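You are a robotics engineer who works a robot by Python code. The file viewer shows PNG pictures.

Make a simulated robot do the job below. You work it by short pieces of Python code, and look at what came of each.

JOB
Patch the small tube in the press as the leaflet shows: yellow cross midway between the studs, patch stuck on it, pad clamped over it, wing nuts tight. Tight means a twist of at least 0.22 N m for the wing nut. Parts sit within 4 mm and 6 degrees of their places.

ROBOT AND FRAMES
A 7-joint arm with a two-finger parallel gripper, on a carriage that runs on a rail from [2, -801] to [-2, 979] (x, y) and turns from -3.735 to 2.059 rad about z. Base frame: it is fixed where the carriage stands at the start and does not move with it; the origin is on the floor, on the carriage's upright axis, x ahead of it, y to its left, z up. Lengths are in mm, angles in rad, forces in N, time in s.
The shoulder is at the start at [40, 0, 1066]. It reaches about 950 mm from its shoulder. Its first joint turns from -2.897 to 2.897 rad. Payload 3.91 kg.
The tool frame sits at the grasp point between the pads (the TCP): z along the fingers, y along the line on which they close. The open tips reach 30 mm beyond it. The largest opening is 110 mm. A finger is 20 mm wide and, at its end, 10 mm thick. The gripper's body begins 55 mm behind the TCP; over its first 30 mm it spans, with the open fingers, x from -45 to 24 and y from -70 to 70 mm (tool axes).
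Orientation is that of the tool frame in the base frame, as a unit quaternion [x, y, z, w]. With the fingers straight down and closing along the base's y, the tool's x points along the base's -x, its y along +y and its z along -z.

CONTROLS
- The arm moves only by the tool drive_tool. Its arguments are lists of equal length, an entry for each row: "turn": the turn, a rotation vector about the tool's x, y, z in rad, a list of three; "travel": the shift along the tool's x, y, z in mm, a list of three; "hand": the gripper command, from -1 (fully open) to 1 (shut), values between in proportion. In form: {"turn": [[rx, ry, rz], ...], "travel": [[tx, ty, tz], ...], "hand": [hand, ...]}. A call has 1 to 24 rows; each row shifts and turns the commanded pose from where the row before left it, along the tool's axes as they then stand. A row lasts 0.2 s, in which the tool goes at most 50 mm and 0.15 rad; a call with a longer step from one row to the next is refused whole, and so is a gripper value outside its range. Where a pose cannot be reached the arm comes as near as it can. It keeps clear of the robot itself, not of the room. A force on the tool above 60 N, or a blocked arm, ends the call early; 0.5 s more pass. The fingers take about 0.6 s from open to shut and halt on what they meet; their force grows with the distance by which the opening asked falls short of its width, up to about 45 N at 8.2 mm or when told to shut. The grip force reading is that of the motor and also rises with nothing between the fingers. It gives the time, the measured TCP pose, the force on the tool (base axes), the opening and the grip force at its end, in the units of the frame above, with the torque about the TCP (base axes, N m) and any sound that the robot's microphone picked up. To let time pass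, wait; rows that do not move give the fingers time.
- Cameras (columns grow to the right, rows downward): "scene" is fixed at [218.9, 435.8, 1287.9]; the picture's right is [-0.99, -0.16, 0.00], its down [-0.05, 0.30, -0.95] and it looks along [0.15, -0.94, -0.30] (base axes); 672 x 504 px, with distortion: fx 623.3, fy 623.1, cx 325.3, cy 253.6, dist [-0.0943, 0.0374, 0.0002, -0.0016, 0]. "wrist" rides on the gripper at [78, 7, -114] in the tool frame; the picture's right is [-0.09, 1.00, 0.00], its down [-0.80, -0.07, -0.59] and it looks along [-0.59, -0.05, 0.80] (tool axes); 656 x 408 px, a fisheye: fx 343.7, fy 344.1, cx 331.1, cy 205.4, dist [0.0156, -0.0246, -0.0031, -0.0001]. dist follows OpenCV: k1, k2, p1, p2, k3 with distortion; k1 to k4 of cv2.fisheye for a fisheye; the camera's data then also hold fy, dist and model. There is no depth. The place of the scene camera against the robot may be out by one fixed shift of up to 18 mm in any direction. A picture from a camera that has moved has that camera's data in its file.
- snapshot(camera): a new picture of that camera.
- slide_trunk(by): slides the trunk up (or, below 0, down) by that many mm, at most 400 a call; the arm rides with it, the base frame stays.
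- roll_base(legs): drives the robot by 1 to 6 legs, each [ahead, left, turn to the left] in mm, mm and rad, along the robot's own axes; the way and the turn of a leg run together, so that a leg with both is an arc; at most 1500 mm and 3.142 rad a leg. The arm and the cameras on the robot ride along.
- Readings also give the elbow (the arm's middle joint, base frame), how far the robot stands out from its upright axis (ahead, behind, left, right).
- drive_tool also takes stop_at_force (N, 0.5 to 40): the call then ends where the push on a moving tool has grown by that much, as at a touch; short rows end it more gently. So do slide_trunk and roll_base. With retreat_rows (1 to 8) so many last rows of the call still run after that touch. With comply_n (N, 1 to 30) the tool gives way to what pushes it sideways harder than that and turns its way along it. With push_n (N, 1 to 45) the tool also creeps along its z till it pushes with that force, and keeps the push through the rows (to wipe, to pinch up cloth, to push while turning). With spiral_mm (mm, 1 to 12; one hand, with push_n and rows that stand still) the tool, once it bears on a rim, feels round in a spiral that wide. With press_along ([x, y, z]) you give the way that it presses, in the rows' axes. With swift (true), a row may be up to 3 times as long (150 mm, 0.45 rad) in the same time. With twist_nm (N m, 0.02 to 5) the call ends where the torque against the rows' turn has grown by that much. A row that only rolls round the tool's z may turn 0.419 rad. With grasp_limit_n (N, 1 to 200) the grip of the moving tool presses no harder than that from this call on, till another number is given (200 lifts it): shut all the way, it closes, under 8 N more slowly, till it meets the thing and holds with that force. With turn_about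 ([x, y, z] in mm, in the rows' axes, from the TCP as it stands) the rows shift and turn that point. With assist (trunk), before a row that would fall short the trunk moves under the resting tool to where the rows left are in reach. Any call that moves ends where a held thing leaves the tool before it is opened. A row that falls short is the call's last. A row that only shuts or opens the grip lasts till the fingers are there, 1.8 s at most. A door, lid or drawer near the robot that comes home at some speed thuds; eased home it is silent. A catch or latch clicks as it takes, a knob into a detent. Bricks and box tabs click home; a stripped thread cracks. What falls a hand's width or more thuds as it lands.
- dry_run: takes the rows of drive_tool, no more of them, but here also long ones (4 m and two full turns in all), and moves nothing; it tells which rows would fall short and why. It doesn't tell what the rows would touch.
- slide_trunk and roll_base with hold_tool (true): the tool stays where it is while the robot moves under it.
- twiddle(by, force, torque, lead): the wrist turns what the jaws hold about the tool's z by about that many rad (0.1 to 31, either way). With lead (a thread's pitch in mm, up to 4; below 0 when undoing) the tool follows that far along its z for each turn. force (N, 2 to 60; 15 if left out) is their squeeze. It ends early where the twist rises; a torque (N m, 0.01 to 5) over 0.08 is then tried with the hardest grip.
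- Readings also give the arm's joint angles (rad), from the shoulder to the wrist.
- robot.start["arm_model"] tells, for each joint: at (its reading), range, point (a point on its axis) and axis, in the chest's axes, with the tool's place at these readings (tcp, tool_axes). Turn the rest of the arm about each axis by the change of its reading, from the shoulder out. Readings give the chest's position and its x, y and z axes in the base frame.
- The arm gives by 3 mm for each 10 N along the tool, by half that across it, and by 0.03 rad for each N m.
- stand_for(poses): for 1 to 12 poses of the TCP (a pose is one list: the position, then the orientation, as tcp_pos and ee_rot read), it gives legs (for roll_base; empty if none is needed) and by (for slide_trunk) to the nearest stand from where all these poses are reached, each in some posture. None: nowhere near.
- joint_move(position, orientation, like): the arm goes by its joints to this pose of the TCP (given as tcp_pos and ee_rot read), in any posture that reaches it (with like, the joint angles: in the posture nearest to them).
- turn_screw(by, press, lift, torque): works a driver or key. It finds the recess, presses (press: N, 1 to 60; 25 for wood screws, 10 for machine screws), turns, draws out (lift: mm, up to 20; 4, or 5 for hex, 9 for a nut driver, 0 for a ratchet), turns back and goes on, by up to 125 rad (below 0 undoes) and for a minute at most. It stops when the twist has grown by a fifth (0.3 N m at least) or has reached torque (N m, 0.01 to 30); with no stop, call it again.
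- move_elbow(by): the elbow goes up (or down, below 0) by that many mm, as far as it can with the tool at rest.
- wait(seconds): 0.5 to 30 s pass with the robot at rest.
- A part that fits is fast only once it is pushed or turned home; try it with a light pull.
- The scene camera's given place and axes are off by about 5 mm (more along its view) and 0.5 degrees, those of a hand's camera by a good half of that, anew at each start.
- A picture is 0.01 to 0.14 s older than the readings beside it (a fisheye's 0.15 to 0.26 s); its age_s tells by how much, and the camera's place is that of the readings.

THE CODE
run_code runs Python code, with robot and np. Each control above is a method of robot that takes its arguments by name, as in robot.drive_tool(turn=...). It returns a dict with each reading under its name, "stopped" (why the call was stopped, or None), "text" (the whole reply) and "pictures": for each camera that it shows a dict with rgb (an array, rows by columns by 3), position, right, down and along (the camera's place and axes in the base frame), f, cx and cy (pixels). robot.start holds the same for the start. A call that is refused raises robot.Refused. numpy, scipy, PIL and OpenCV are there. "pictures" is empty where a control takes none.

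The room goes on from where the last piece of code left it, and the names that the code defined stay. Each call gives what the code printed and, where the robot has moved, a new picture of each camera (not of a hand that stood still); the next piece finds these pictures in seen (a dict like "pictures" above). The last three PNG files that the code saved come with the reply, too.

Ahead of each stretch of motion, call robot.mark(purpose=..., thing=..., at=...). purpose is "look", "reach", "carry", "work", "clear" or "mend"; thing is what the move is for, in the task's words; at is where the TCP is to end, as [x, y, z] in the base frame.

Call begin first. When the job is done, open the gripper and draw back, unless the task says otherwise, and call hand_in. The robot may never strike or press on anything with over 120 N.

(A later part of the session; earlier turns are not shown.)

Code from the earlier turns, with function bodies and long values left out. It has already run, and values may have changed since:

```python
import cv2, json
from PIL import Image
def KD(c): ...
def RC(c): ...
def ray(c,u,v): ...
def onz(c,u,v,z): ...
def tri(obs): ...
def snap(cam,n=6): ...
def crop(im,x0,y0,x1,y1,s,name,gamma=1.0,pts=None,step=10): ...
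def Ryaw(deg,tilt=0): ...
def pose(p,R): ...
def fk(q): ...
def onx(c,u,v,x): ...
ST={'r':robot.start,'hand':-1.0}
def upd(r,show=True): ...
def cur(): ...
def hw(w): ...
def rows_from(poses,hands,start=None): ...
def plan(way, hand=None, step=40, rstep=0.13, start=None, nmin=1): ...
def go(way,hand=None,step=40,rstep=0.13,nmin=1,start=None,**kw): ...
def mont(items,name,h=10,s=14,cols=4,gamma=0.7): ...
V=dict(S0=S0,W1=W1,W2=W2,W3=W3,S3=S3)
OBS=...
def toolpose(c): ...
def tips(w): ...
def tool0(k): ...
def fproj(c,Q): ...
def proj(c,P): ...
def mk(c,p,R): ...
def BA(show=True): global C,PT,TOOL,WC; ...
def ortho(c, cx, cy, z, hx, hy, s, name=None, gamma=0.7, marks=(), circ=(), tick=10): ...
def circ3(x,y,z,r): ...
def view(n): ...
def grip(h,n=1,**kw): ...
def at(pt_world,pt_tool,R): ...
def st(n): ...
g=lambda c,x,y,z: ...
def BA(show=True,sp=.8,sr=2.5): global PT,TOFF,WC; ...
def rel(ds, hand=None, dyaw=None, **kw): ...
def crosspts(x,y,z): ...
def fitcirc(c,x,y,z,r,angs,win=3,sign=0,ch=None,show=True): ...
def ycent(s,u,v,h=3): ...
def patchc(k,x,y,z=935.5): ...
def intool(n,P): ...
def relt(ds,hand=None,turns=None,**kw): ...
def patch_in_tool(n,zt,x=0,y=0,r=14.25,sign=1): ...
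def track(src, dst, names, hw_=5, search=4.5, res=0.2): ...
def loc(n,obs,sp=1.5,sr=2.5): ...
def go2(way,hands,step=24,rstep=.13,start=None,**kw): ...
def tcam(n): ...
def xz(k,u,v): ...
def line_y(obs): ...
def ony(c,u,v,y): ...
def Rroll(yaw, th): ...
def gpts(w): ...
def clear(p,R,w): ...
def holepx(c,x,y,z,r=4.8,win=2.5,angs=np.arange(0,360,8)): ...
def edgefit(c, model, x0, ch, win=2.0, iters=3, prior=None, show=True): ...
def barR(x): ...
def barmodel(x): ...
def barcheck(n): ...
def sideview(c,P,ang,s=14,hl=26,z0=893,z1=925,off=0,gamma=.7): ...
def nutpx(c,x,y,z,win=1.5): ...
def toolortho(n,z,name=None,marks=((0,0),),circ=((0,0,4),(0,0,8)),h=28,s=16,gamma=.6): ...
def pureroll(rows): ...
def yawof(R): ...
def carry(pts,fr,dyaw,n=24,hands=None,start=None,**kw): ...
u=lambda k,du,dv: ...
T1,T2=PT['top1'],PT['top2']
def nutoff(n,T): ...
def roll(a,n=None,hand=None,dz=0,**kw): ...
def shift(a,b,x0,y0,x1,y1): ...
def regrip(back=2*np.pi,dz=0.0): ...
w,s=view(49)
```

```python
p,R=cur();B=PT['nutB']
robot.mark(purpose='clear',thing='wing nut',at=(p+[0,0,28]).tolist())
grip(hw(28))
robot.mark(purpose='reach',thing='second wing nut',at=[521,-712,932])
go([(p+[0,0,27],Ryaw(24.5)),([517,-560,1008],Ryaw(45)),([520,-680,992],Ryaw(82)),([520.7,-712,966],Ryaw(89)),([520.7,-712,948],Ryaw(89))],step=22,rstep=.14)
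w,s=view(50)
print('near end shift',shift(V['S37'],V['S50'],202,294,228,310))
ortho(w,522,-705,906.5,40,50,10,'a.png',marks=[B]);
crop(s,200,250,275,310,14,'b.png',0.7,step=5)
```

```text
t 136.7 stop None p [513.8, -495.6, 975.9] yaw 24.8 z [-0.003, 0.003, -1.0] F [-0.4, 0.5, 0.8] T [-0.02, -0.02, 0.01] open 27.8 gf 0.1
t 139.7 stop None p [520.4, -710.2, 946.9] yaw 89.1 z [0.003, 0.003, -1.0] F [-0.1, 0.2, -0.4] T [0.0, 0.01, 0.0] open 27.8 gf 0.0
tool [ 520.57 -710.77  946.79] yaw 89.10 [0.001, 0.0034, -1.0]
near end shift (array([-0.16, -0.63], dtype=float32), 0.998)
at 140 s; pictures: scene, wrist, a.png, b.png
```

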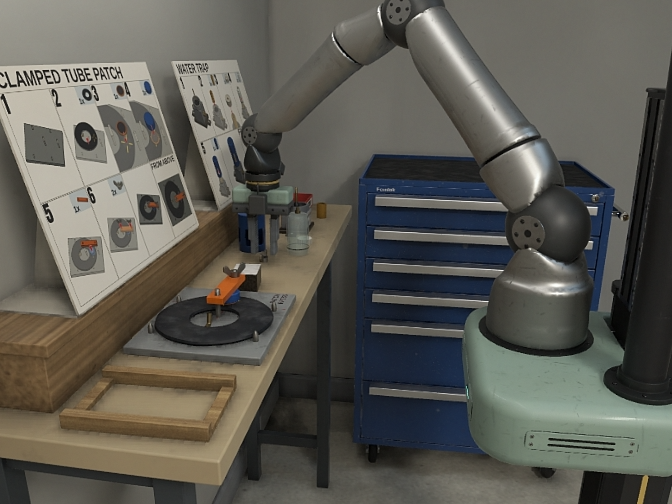

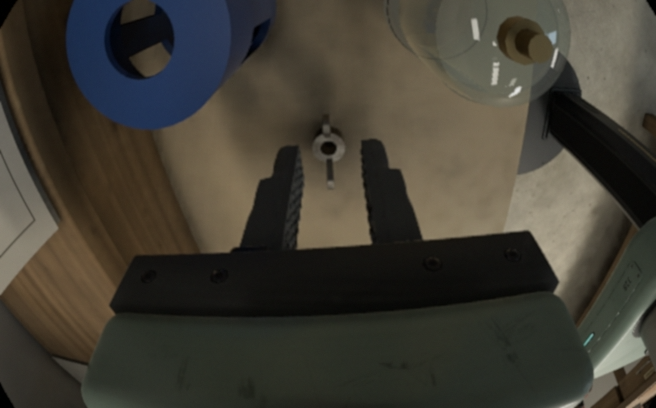

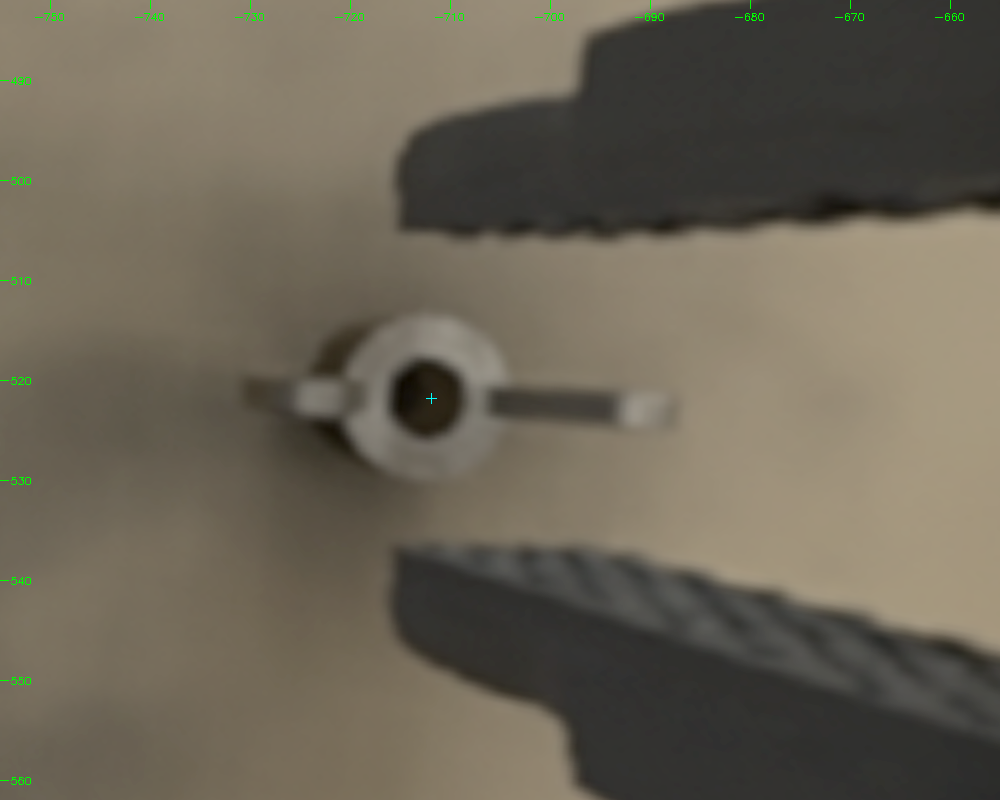

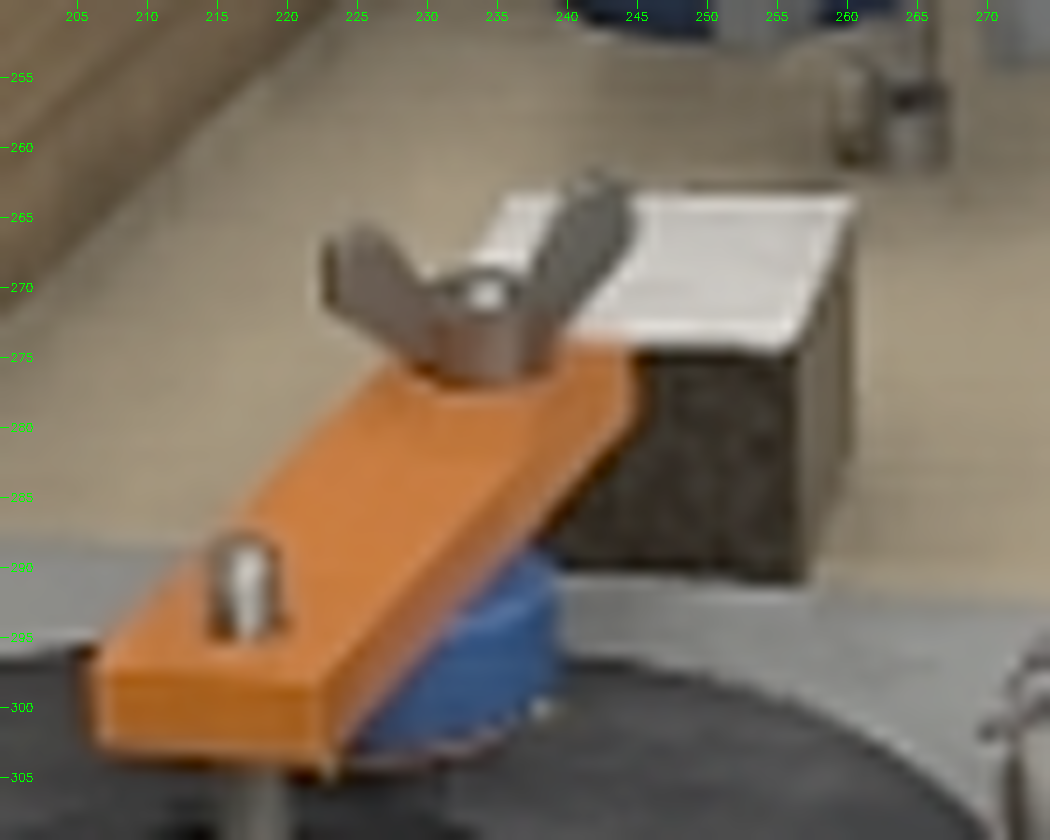

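```python
q=fitcirc(tcam(50),1.3,-1.2,40.2,8.4,np.r_[np.arange(25,155,5),np.arange(205,335,5)],sign=-1,win=1.5)
dz=15.0
r=relt([[q[0]*.6,q[1]*.6,dz*.4],[q[0]*.4,q[1]*.4,dz*.35],[0,0,dz*.25]],hand=hw(24))
w,s=view(51)
q=fitcirc(tcam(51),0,0,25.1,8.4,np.r_[np.arange(25,155,5),np.arange(205,335,5)],sign=-1,win=2)
a=toolortho(51,25.1,s=10);b=a
if abs(q[0])<1 and abs(q[1])<1.6 and abs(q[2]-8.45)<.15:
    grip(1.0,grasp_limit_n=25);view(52);b=toolortho(52,25.1,s=10)
Image.fromarray(np.hstack([a,b])).save('a.png');crop(s,240,235,290,275,20,'b.png',0.7,step=5)
```

```text
circle [ 1.76 -1.23  8.25] med res 0.08 52
t 140.8 stop None p [521.5, -714.1, 932.5] yaw 89.1 z [0.004, 0.001, -1.0] F [0.1, -0.2, 0.1] T [0.0, 0.04, 0.01] open 24.2 gf 0.1
tool [ 522.42 -713.44  932.77] yaw 89.18 [0.0019, 0.0029, -1.0]
circle [-0.22  0.21  8.4 ] med res 0.05 52
t 141.6 stop None p [521.5, -714.3, 932.3] yaw 89.1 z [0.004, 0.001, -1.0] F [0.0, -0.4, 0.1] T [0.01, -0.01, 0.01] open 15.9 gf 21.9
tool [ 522.43 -713.65  932.57] yaw 89.17 [0.002, 0.0027, -1.0]
at 142 s; pictures: scene, wrist, a.png, b.png
```

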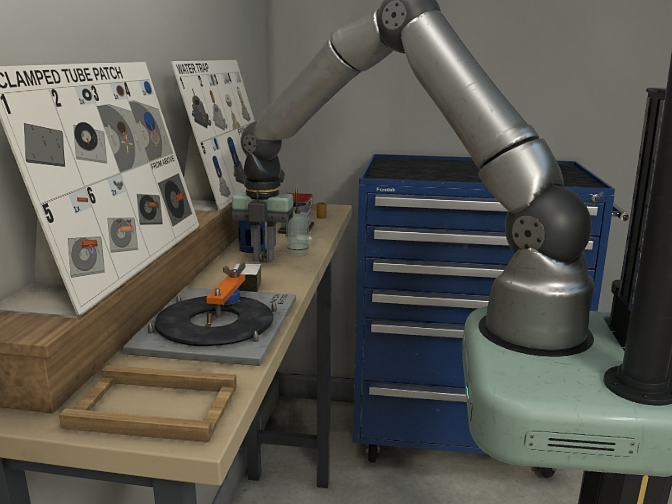

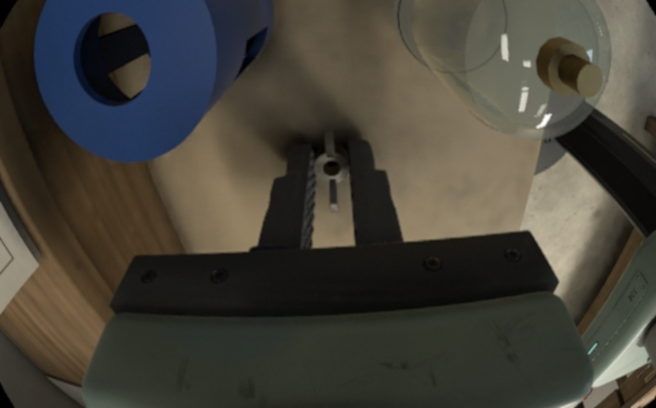

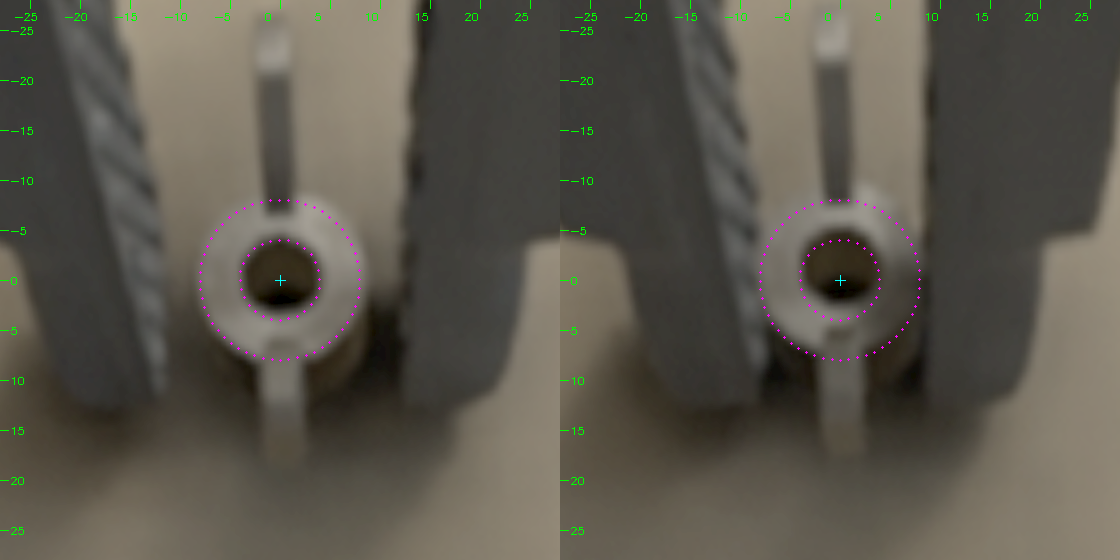

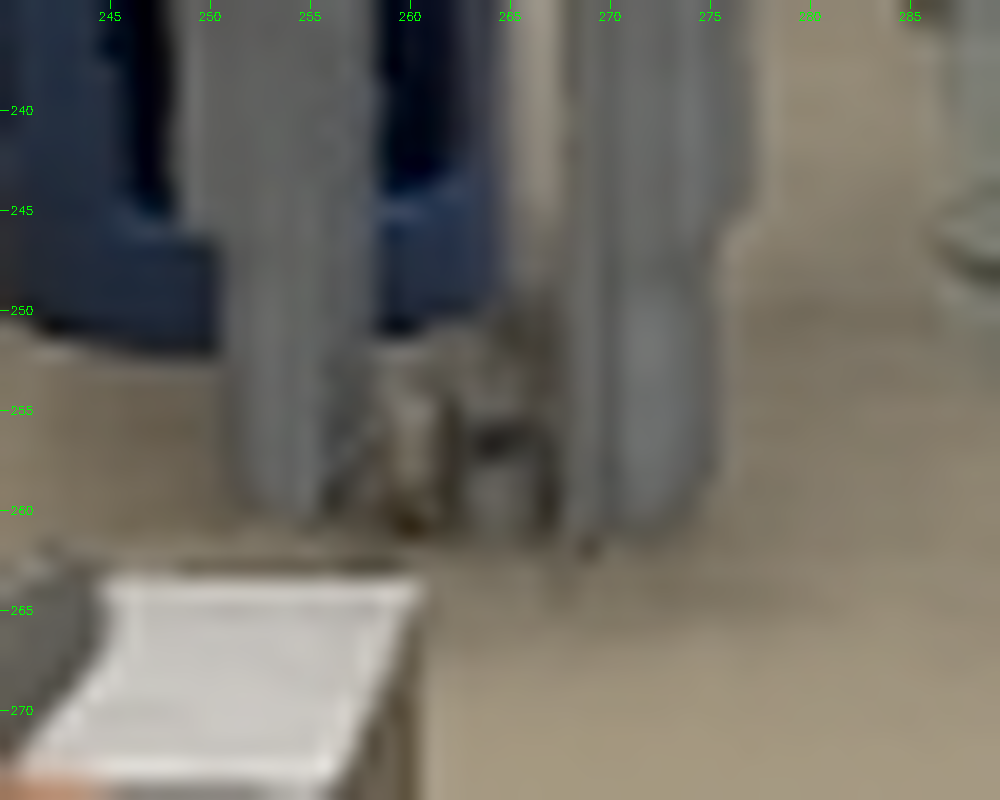

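```python
robot.mark(purpose='carry',thing='second wing nut',at=[513.5,-408,985])
carry([[521.5,-712,958],[520,-665,997],[516,-530,1012],[514,-425,1010],[514,-408.5,1004],[514,-408,996]],[.1,.3,.58,.82,.92,1],91,n=16)
w,s=view(53)
mont([(k,w,*proj(w,PT[k])[0]) for k in('pinNL','pinNR','blkB','blkC','blkA','redend2','pFR','pNL','pNR','redend0','blkD','redendx')],'c.png')
crop(s,195,250,250,310,16,'b.png',0.8,step=5)
toolortho(53,25.1,'a.png',s=14);
```

```text
t 145.3 stop None p [514.6, -405.6, 995.9] yaw -179.9 z [-0.002, -0.0, -1.0] F [-0.3, 0.5, 0.2] T [0.0, -0.02, -0.03] open 15.9 gf 22.1
[0.464, 0.466, 0.681, 1.892, -0.365, 0.913, -2.751] [6.283, -0.873]
tool [ 514.19 -406.79  995.15] yaw -179.87 [-0.0027, -0.0017, -1.0]
at 145 s; pictures: scene, wrist, c.png, b.png, a.png
```

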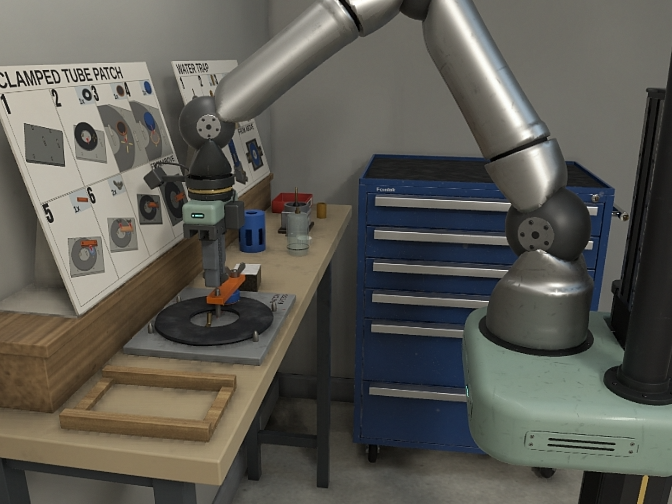

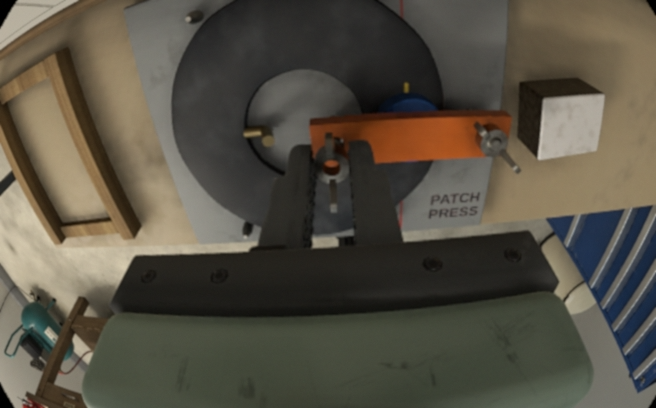

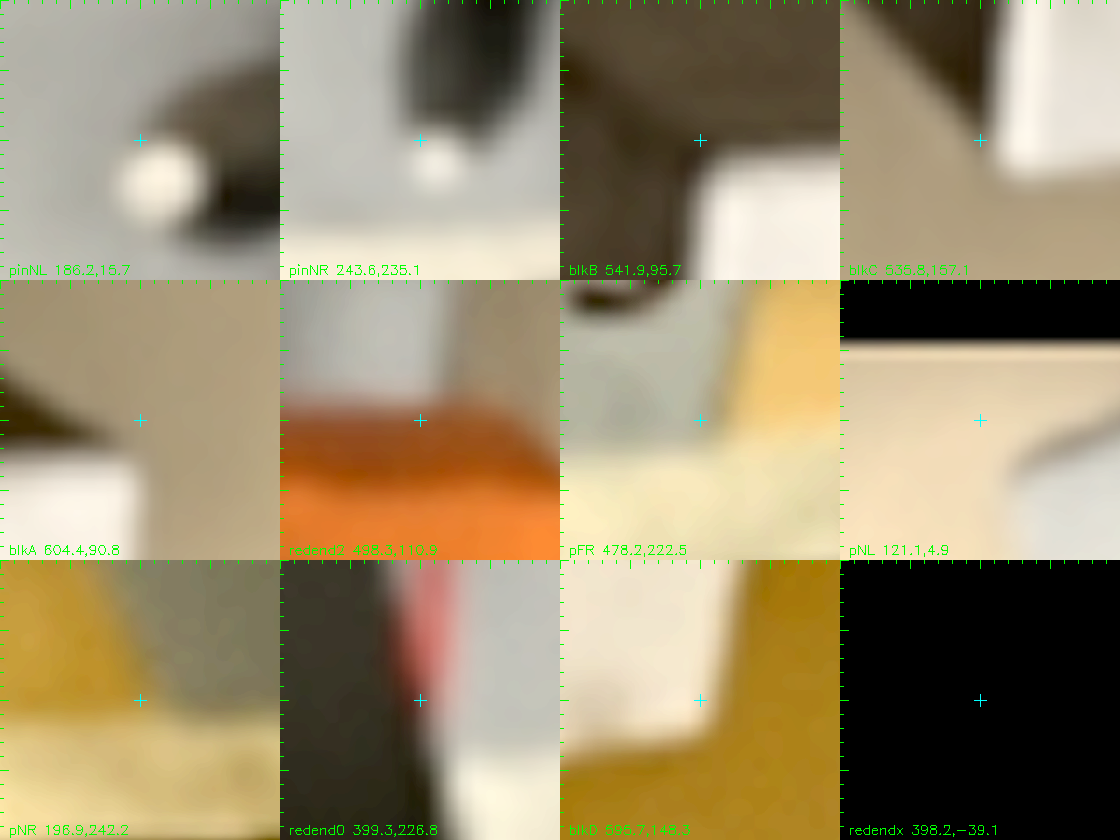

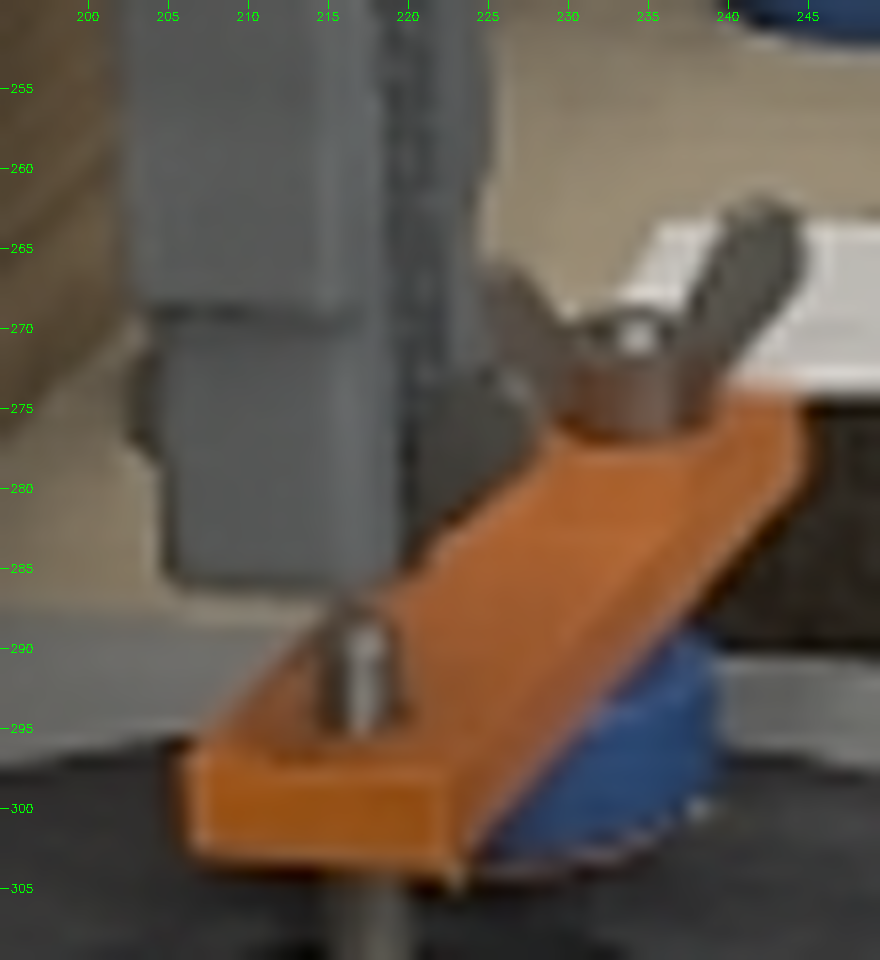

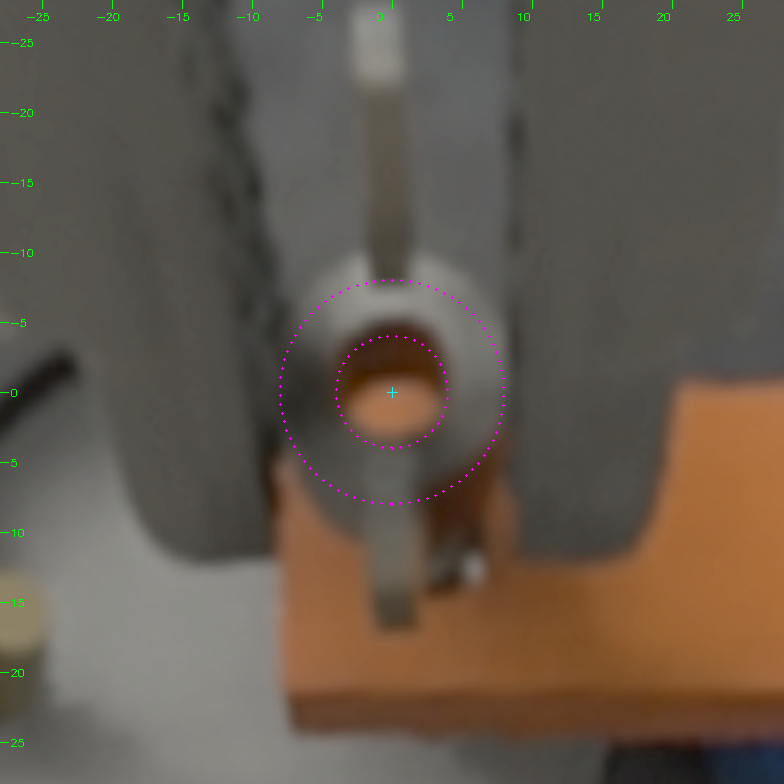

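```python
u=lambda k,du,dv:tuple(proj(C['W53'],PT[k])[0]+[du,dv])
loc(53,{k:u(k,*dd) for k,dd in {'pinNL':(1.5,3.1),'pinNR':(1.3,1.6),'blkB':(-.1,1.0),'blkC':(1.2,3.1),'blkA':(.1,2.4),'pFR':(1.3,2.2),'pNL':(2.1,3.8),'pNR':(1.8,1.5)}.items()})
q=fitcirc(tcam(53),-1.5,0,25.1,4,np.arange(0,360,8),sign=1,ch=[0,0,1],win=1.2)
hub=tuple(proj(WC,[q[0],q[1],25.1])[0])
p,R=TOOL['W53']
for zt in(23.5,24.3,25.1):
    h=onz(WC,*hub,zt);print(zt,h,'stud-nut',T1-(p+R@(h+[0,0,9.5])),proj(C['S53'],[p+R@(h+[a,0,-7.5]) for a in(19.7,-19.7)]).ravel())
print('ref nut A',proj(C['S46'],[[T2[0]+a,T2[1],957+7.5] for a in(19.7,-19.7)]).ravel())
print('finger',proj(C['S53'],[p+R@[a,-18,30] for a in(10,-10)]).ravel())
crop(C['S53'],197,265,235,300,28,'b.png',0.7,step=5);crop(C['S46'],215,255,253,290,28,'a.png',0.7,step=5)
```

```text
loc [ 515.75 -406.9   995.46] yaw 179.94 [0.0021, 0.0043, -1.0] corr [ 0.02 -0.72  0.23  3.66 -4.36 -2.69] res [ 0.   0.3  0.2  0.2  0.3  1.4 -0.8 -0.8  0.3 -0.3 -0.5 -0.1 -0.1 -0.7
  0.   0.1]
circle [-1.78  0.11  3.69] med res 0.12 45
23.5 [-0.84  0.19 23.5 ] stud-nut [-1.11 -0.91 -7.86] [202.14 272.37 227.63 273.93]
24.3 [-1.31  0.15 24.3 ] stud-nut [-0.65 -0.95 -7.06] [202.47 272.9  227.95 274.47]
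25.1 [-1.78  0.11 25.1 ] stud-nut [-0.18 -1.   -6.25] [202.79 273.44 228.27 275.01]
ref nut A [221.95 262.98 245.39 264.29]
finger [204.18 285.85 217.27 286.7 ]
at 145 s; pictures: b.png, a.png
```

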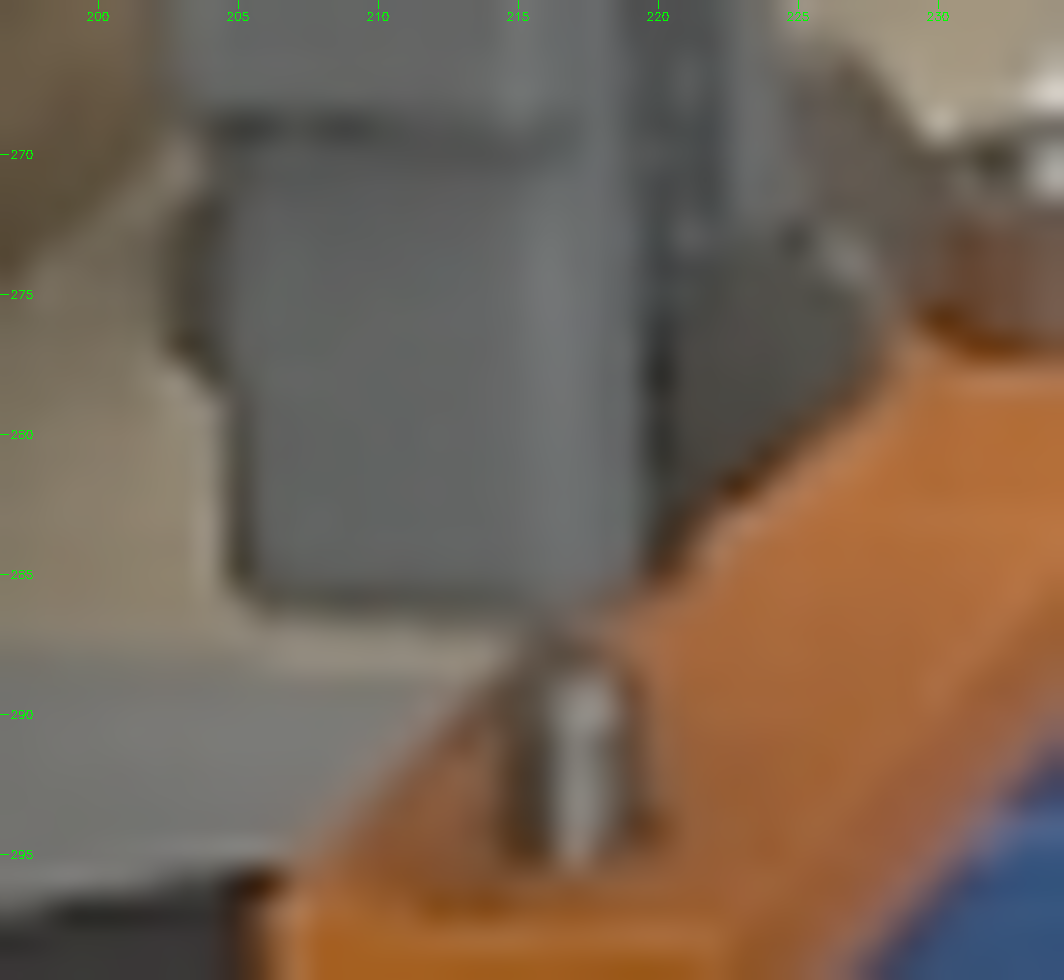

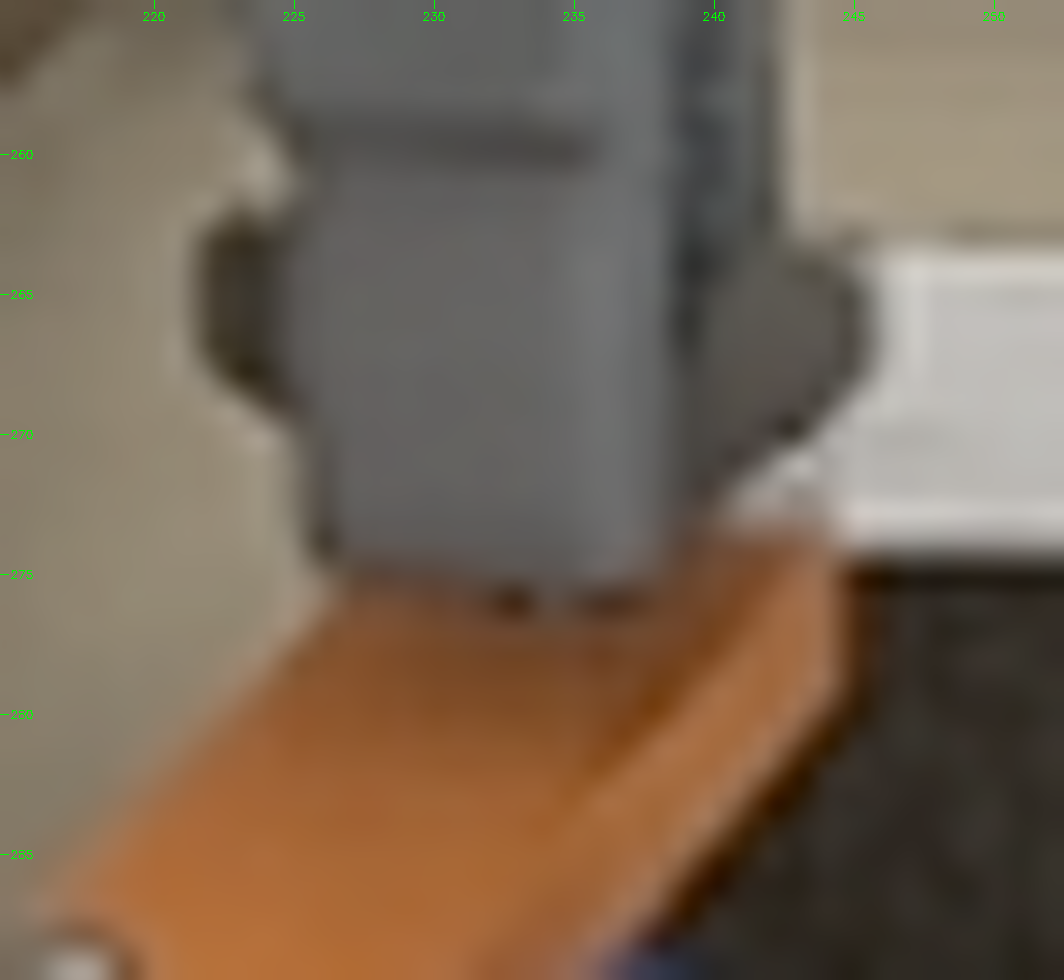

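```python
NT=np.array([-1.55,.13,34.2])
r=rel([[-.25,-.55,-2.1],[-.15,-.4,-2.1]])
w,s=view(54)
LM3=['pinNL','pinNR','blkB','blkC','blkA','pFR','pNR']
loc(53,{k:OBS[k]['W53'] for k in LM3});nutoff(53,T1)
loc(54,track('W53','W54',LM3,hw_=4));e=nutoff(54,T1)
if np.hypot(e[0],e[1])<1.0:
    r=rel([[e[0]*.8,e[1]*.8,-1]]+[[0,0,-.7]]*10,stop_at_force=4.5)
    w,s=view(55);loc(55,track('W53','W55',LM3,hw_=4));e=nutoff(55,T1);toolortho(55,24.7,'a.png',s=14)
crop(s,197,265,235,300,24,'b.png',0.7,step=5)
```

```text
t 146.0 stop None p [514.0, -408.5, 990.5] yaw -180.0 z [-0.004, -0.0, -1.0] F [-0.1, 0.3, -0.3] T [-0.02, 0.02, 0.01] open 15.9 gf 21.8
tool [ 513.63 -408.73  990.1 ] yaw 179.93 [-0.004, -0.0013, -1.0]
loc [ 515.69 -406.72  995.32] yaw 179.99 [0.0013, 0.0031, -1.0] corr [-0.05 -0.54  0.09  2.47 -3.56 -1.81] res [ 0.1 -0.   0.2  0.2  0.5  1.5 -0.7 -0.8  0.4 -0.2 -0.5 -0.2 -0.1  0.1]
nut bottom [ 514.19 -406.75  961.11] stud-nut [-0.32 -1.12 -6.52]
pinNL [-0.9 -2.3  0. ] 0.99 [182.9  17.6]
pinNR [ 0.1 -1.9  0. ] 1.00 [242.3 238.9]
blkB [-0.9 -0.5  0. ] 1.00 [543.8  96.9]
blkC [-0.9 -0.7  0. ] 1.00 [538.7 161.6]
blkA [-1.1 -0.3  0. ] 1.00 [606.9  93.4]
pFR [-0.7 -0.1  0. ] 0.96 [479.2 226.4]
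pNR [ 0.3 -2.5  0. ] 0.97 [196.2 245.6]
loc [ 514.6  -407.75  991.69] yaw -179.99 [-0.0002, 0.0026, -1.0] corr [-0.58  0.39  1.51  1.46 -3.28  1.92] res [ 0.1  0.3 -0.   0.   0.4  1.6 -1.  -1.   0.4 -0.2  0.2 -0.2 -0.4 -0. ]
nut bottom [ 513.04 -407.79  957.49] stud-nut [ 0.82 -0.07 -2.89]
t 148.9 stop stopped in row 11: the force on the tool changed by as much as was asked; the commanded pose now lies on the row's line, as far along as the tool got p [515.4, -407.8, 984.2] yaw -180.0 z [-0.002, -0.0, -1.0] F [0.9, 0.1, -0.4] T [0.01, -0.01, 0.02] open 15.9 gf 22.2
tool [ 514.71 -407.93  984.01] yaw 179.96 [-0.0016, -0.001, -1.0]
pinNL [-0.3 -0.5  0. ] 0.99 [177.2  20.6]
pinNR [-0.5 -0.1  0. ] 0.97 [239.9 246.7]
blkB [-0.7 -0.7  0. ] 1.00 [550.1 102.4]
blkC [-1.1 -1.1  0. ] 1.00 [544.  168.3]
blkA [-0.5 -1.3  0. ] 1.00 [614.   98.2]
pFR [ 3.3 -1.3  0. ] 0.53 [484.6 228.8]
pNR [3.7 3.7 0. ] 0.64 [187.3 249.1]
loc [ 514.81 -407.87  983.94] yaw 179.99 [-0.0019, 0.0026, -1.0] corr [-1.45 -0.54 -0.15  1.2   0.74  1.12] res [-0.2 -0.5  0.2 -0.5  0.5  0.9 -1.  -1.6  0.2 -0.4 -2.3  3.6  5.8  2.9]
nut bottom [ 513.2  -407.91  949.74] stud-nut [0.67 0.05 4.86]
at 149 s; pictures: scene, wrist, a.png, b.png
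```

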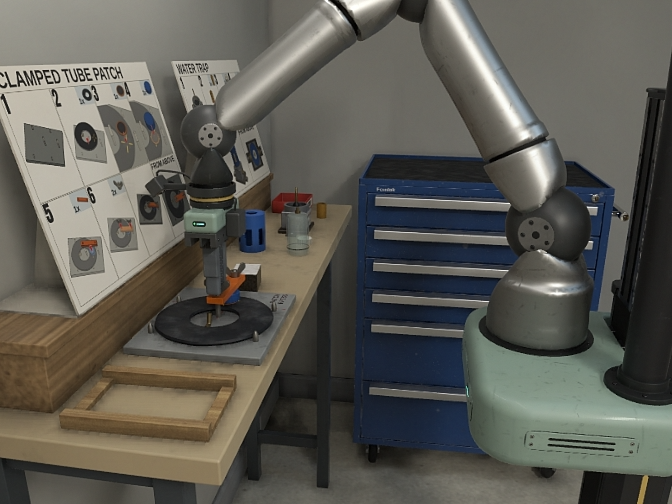

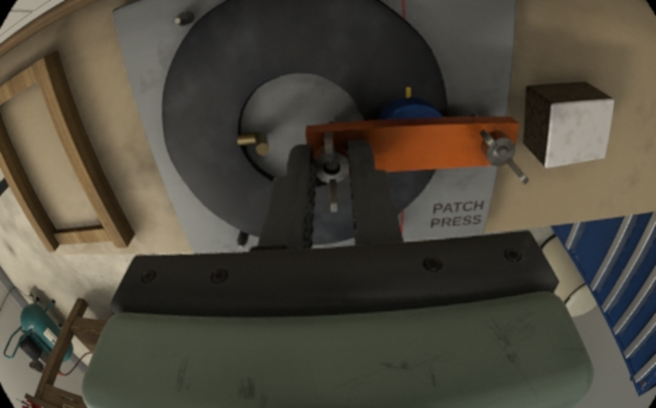

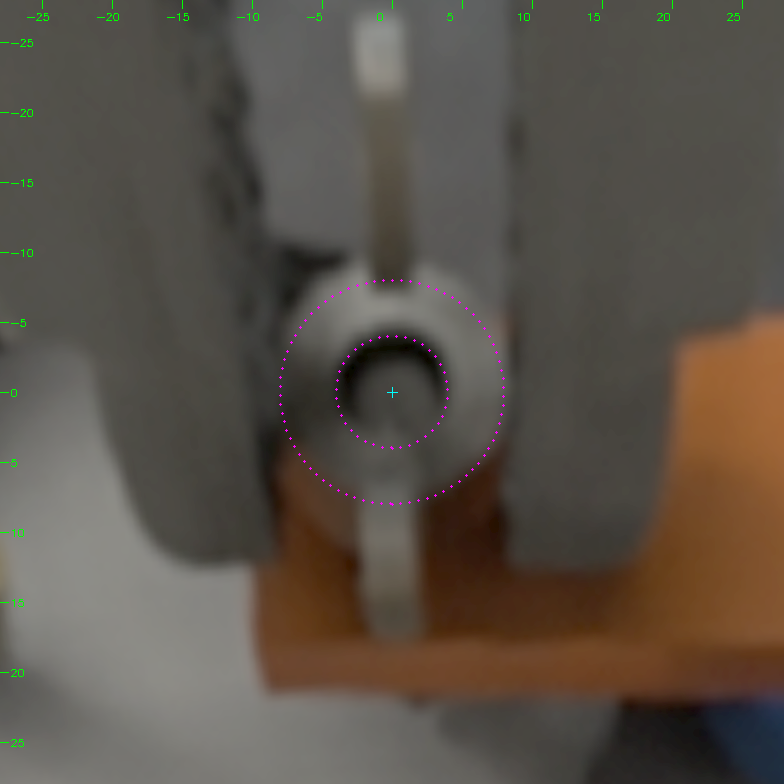

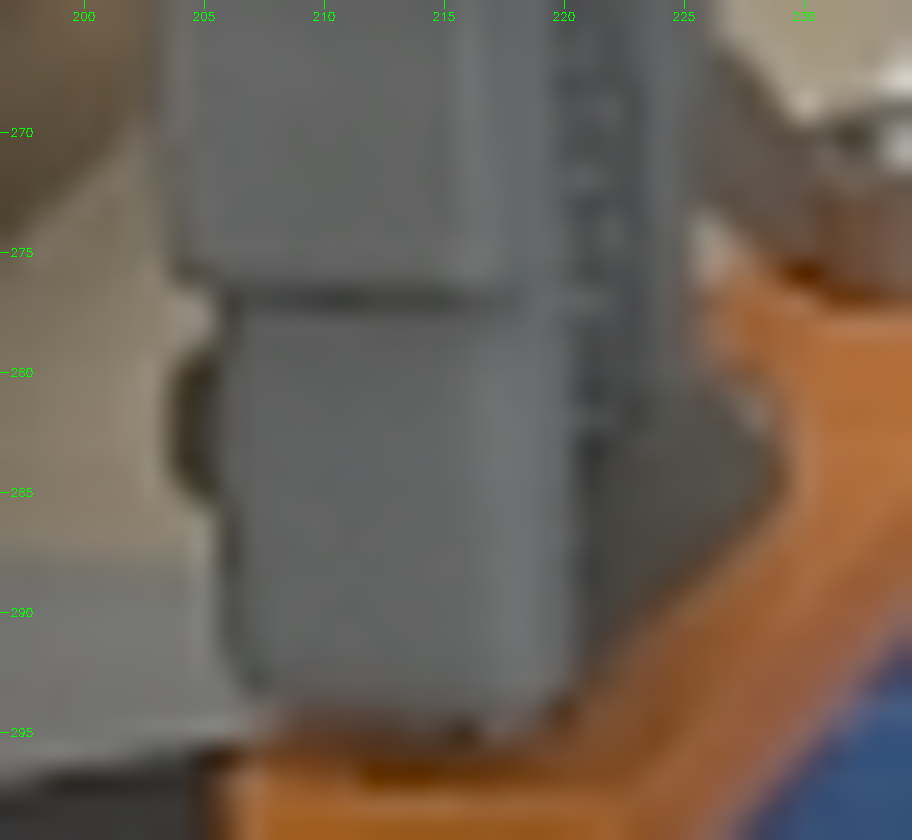

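```python
robot.mark(purpose='work',thing='second wing nut',at=[514,-408,977])
try: r=roll(2*np.pi,push_n=3,twist_nm=0.15,turn_about=[-1.0,0,0])
except robot.Refused as e_:
    print(e_); r=roll(2*np.pi,push_n=3,twist_nm=0.15)
w,s=view(56);toolortho(56,24.7,'a.png',s=14);crop(s,197,265,235,300,24,'b.png',0.7,step=5)
if not r['stopped']:
    r=relt([[0,0,-2],[0,0,0],[0,0,0]]);print(r.get('mean force'))
```

```text
t 152.9 stop None p [515.0, -407.6, 982.8] yaw 179.8 z [0.002, 0.002, -1.0] F [4.3, -0.1, 2.3] T [-0.02, -0.06, 0.04] open 15.9 gf 21.4
   q [-0.634, 0.49, -0.696, 1.908, 0.401, 0.885, 2.88] [0.698, -6.283] []
tool [ 515.   -408.41  983.12] yaw 179.86 [0.0008, -0.0011, -1.0]
t 153.5 stop None p [515.1, -407.6, 982.9] yaw 179.9 z [-0.004, 0.0, -1.0] F [3.6, 0.0, -2.7] T [0.0, -0.03, -0.03] open 15.9 gf 21.9
[2.78, -0.04, -2.54]
at 154 s; pictures: scene, wrist, a.png, b.png
```

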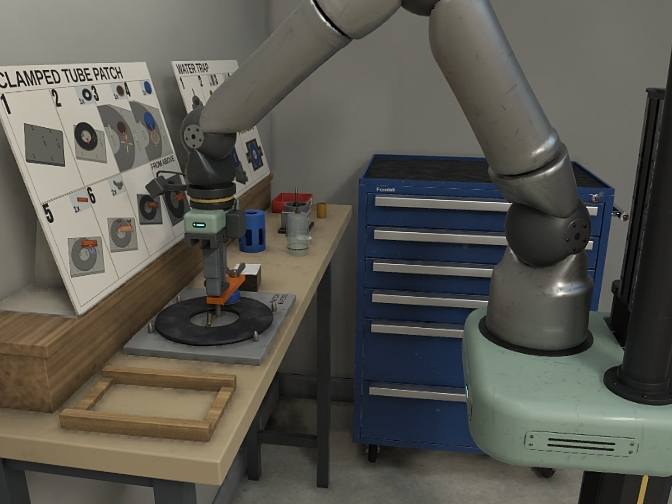

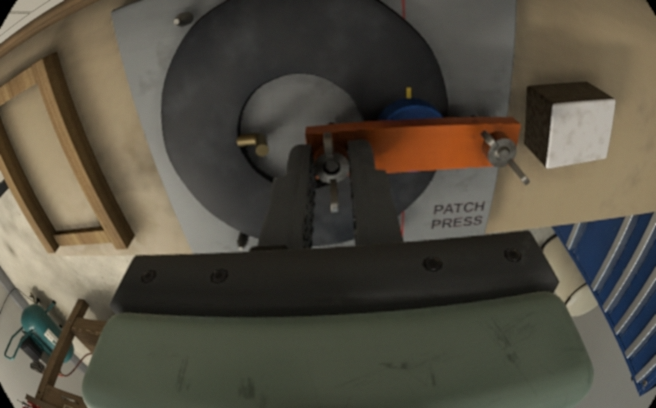

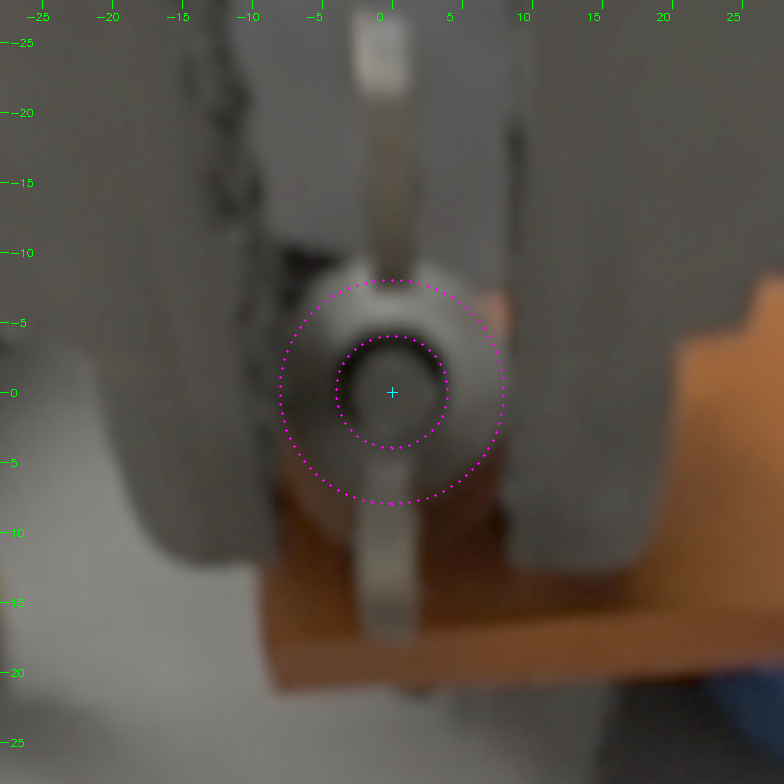

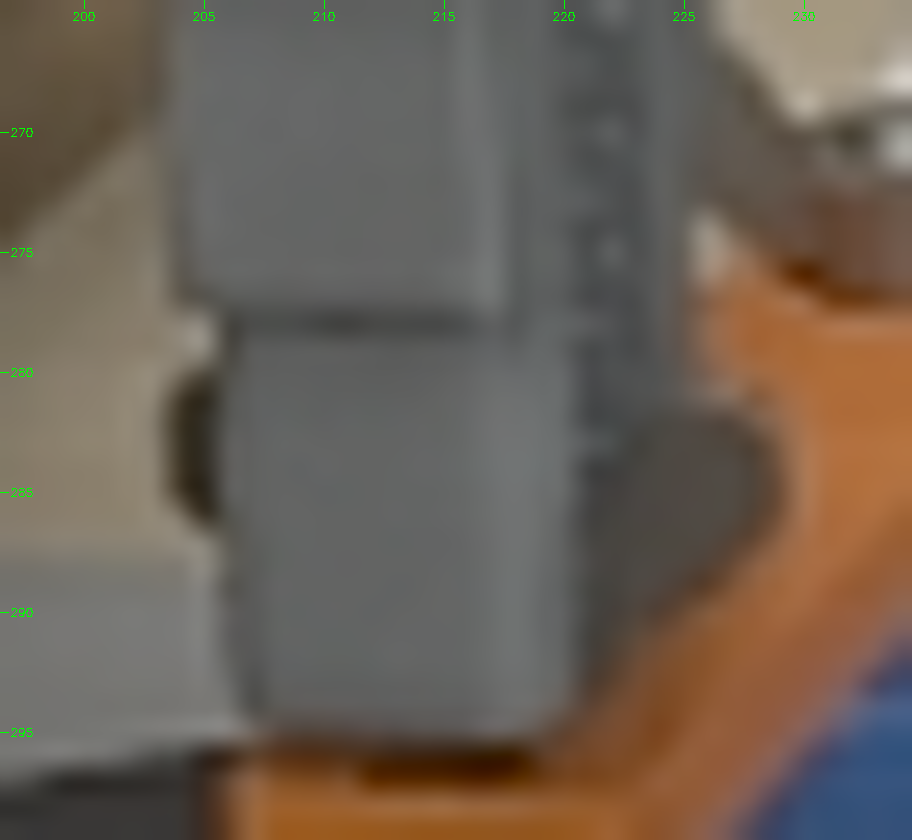

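```python
def regrip(back=2*np.pi,d=None,**kw):
    n=int(np.ceil(abs(back)/.41));has=d is not None
    T=[[0,0,0]]+([[0,0,-.1]] if has else []);Vv=[[0,0,0]]+([list(map(float,d))] if has else []);b=back-(.1 if has else 0)
    T+=[[0,0,-b/n]]*n;Vv+=[[0,0,0]]*n
    r=robot.drive_tool(turn=T+[[0,0,0]],travel=Vv+[[0,0,0]],hand=[hw(48)]*len(T)+[1.0],**kw);ST['hand']=1.0;return upd(r)
regrip(d=[-.6,0,.6])
r=roll(2*np.pi,push_n=2,twist_nm=0.12)
if not r['stopped']:
    regrip(d=[0,0,-.6])
    r=roll(2*np.pi,push_n=2,twist_nm=0.12)
w,s=view(57);toolortho(57,24.7,'a.png',s=14);crop(s,197,255,252,310,18,'b.png',0.7,step=5)
print('near end shift',shift(V['S37'],V['S57'],202,300,228,310))
```

```text
t 160.0 stop None p [514.5, -407.2, 984.2] yaw -179.7 z [-0.004, -0.006, -1.0] F [0.2, -1.0, 0.1] T [-0.01, 0.02, -0.02] open 15.9 gf 21.3
t 164.0 stop None p [513.5, -407.7, 982.4] yaw -179.9 z [0.002, 0.002, -1.0] F [-1.0, 0.9, -0.3] T [-0.02, 0.02, 0.02] open 15.9 gf 21.5
   q [-0.63, 0.487, -0.691, 1.913, 0.398, 0.88, 2.876] [0.698, -6.283] []
t 169.9 stop None p [514.9, -408.3, 982.8] yaw -179.8 z [-0.004, -0.0, -1.0] F [-0.3, 0.5, 0.4] T [-0.01, -0.02, 0.0] open 15.9 gf 21.7
t 173.9 stop None p [513.4, -407.8, 981.6] yaw -179.8 z [-0.004, 0.002, -1.0] F [-0.9, 1.0, 0.5] T [-0.02, -0.05, 0.05] open 15.9 gf 21.1
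   q [-0.627, 0.49, -0.688, 1.908, 0.398, 0.883, 2.876] [0.698, -6.283] []
tool [ 513.55 -407.97  981.49] yaw -179.81 [-0.0025, -0.0015, -1.0]
near end shift (array([-0.16, -0.23], dtype=float32), 0.987)
at 174 s; pictures: scene, wrist, a.png, b.png
```

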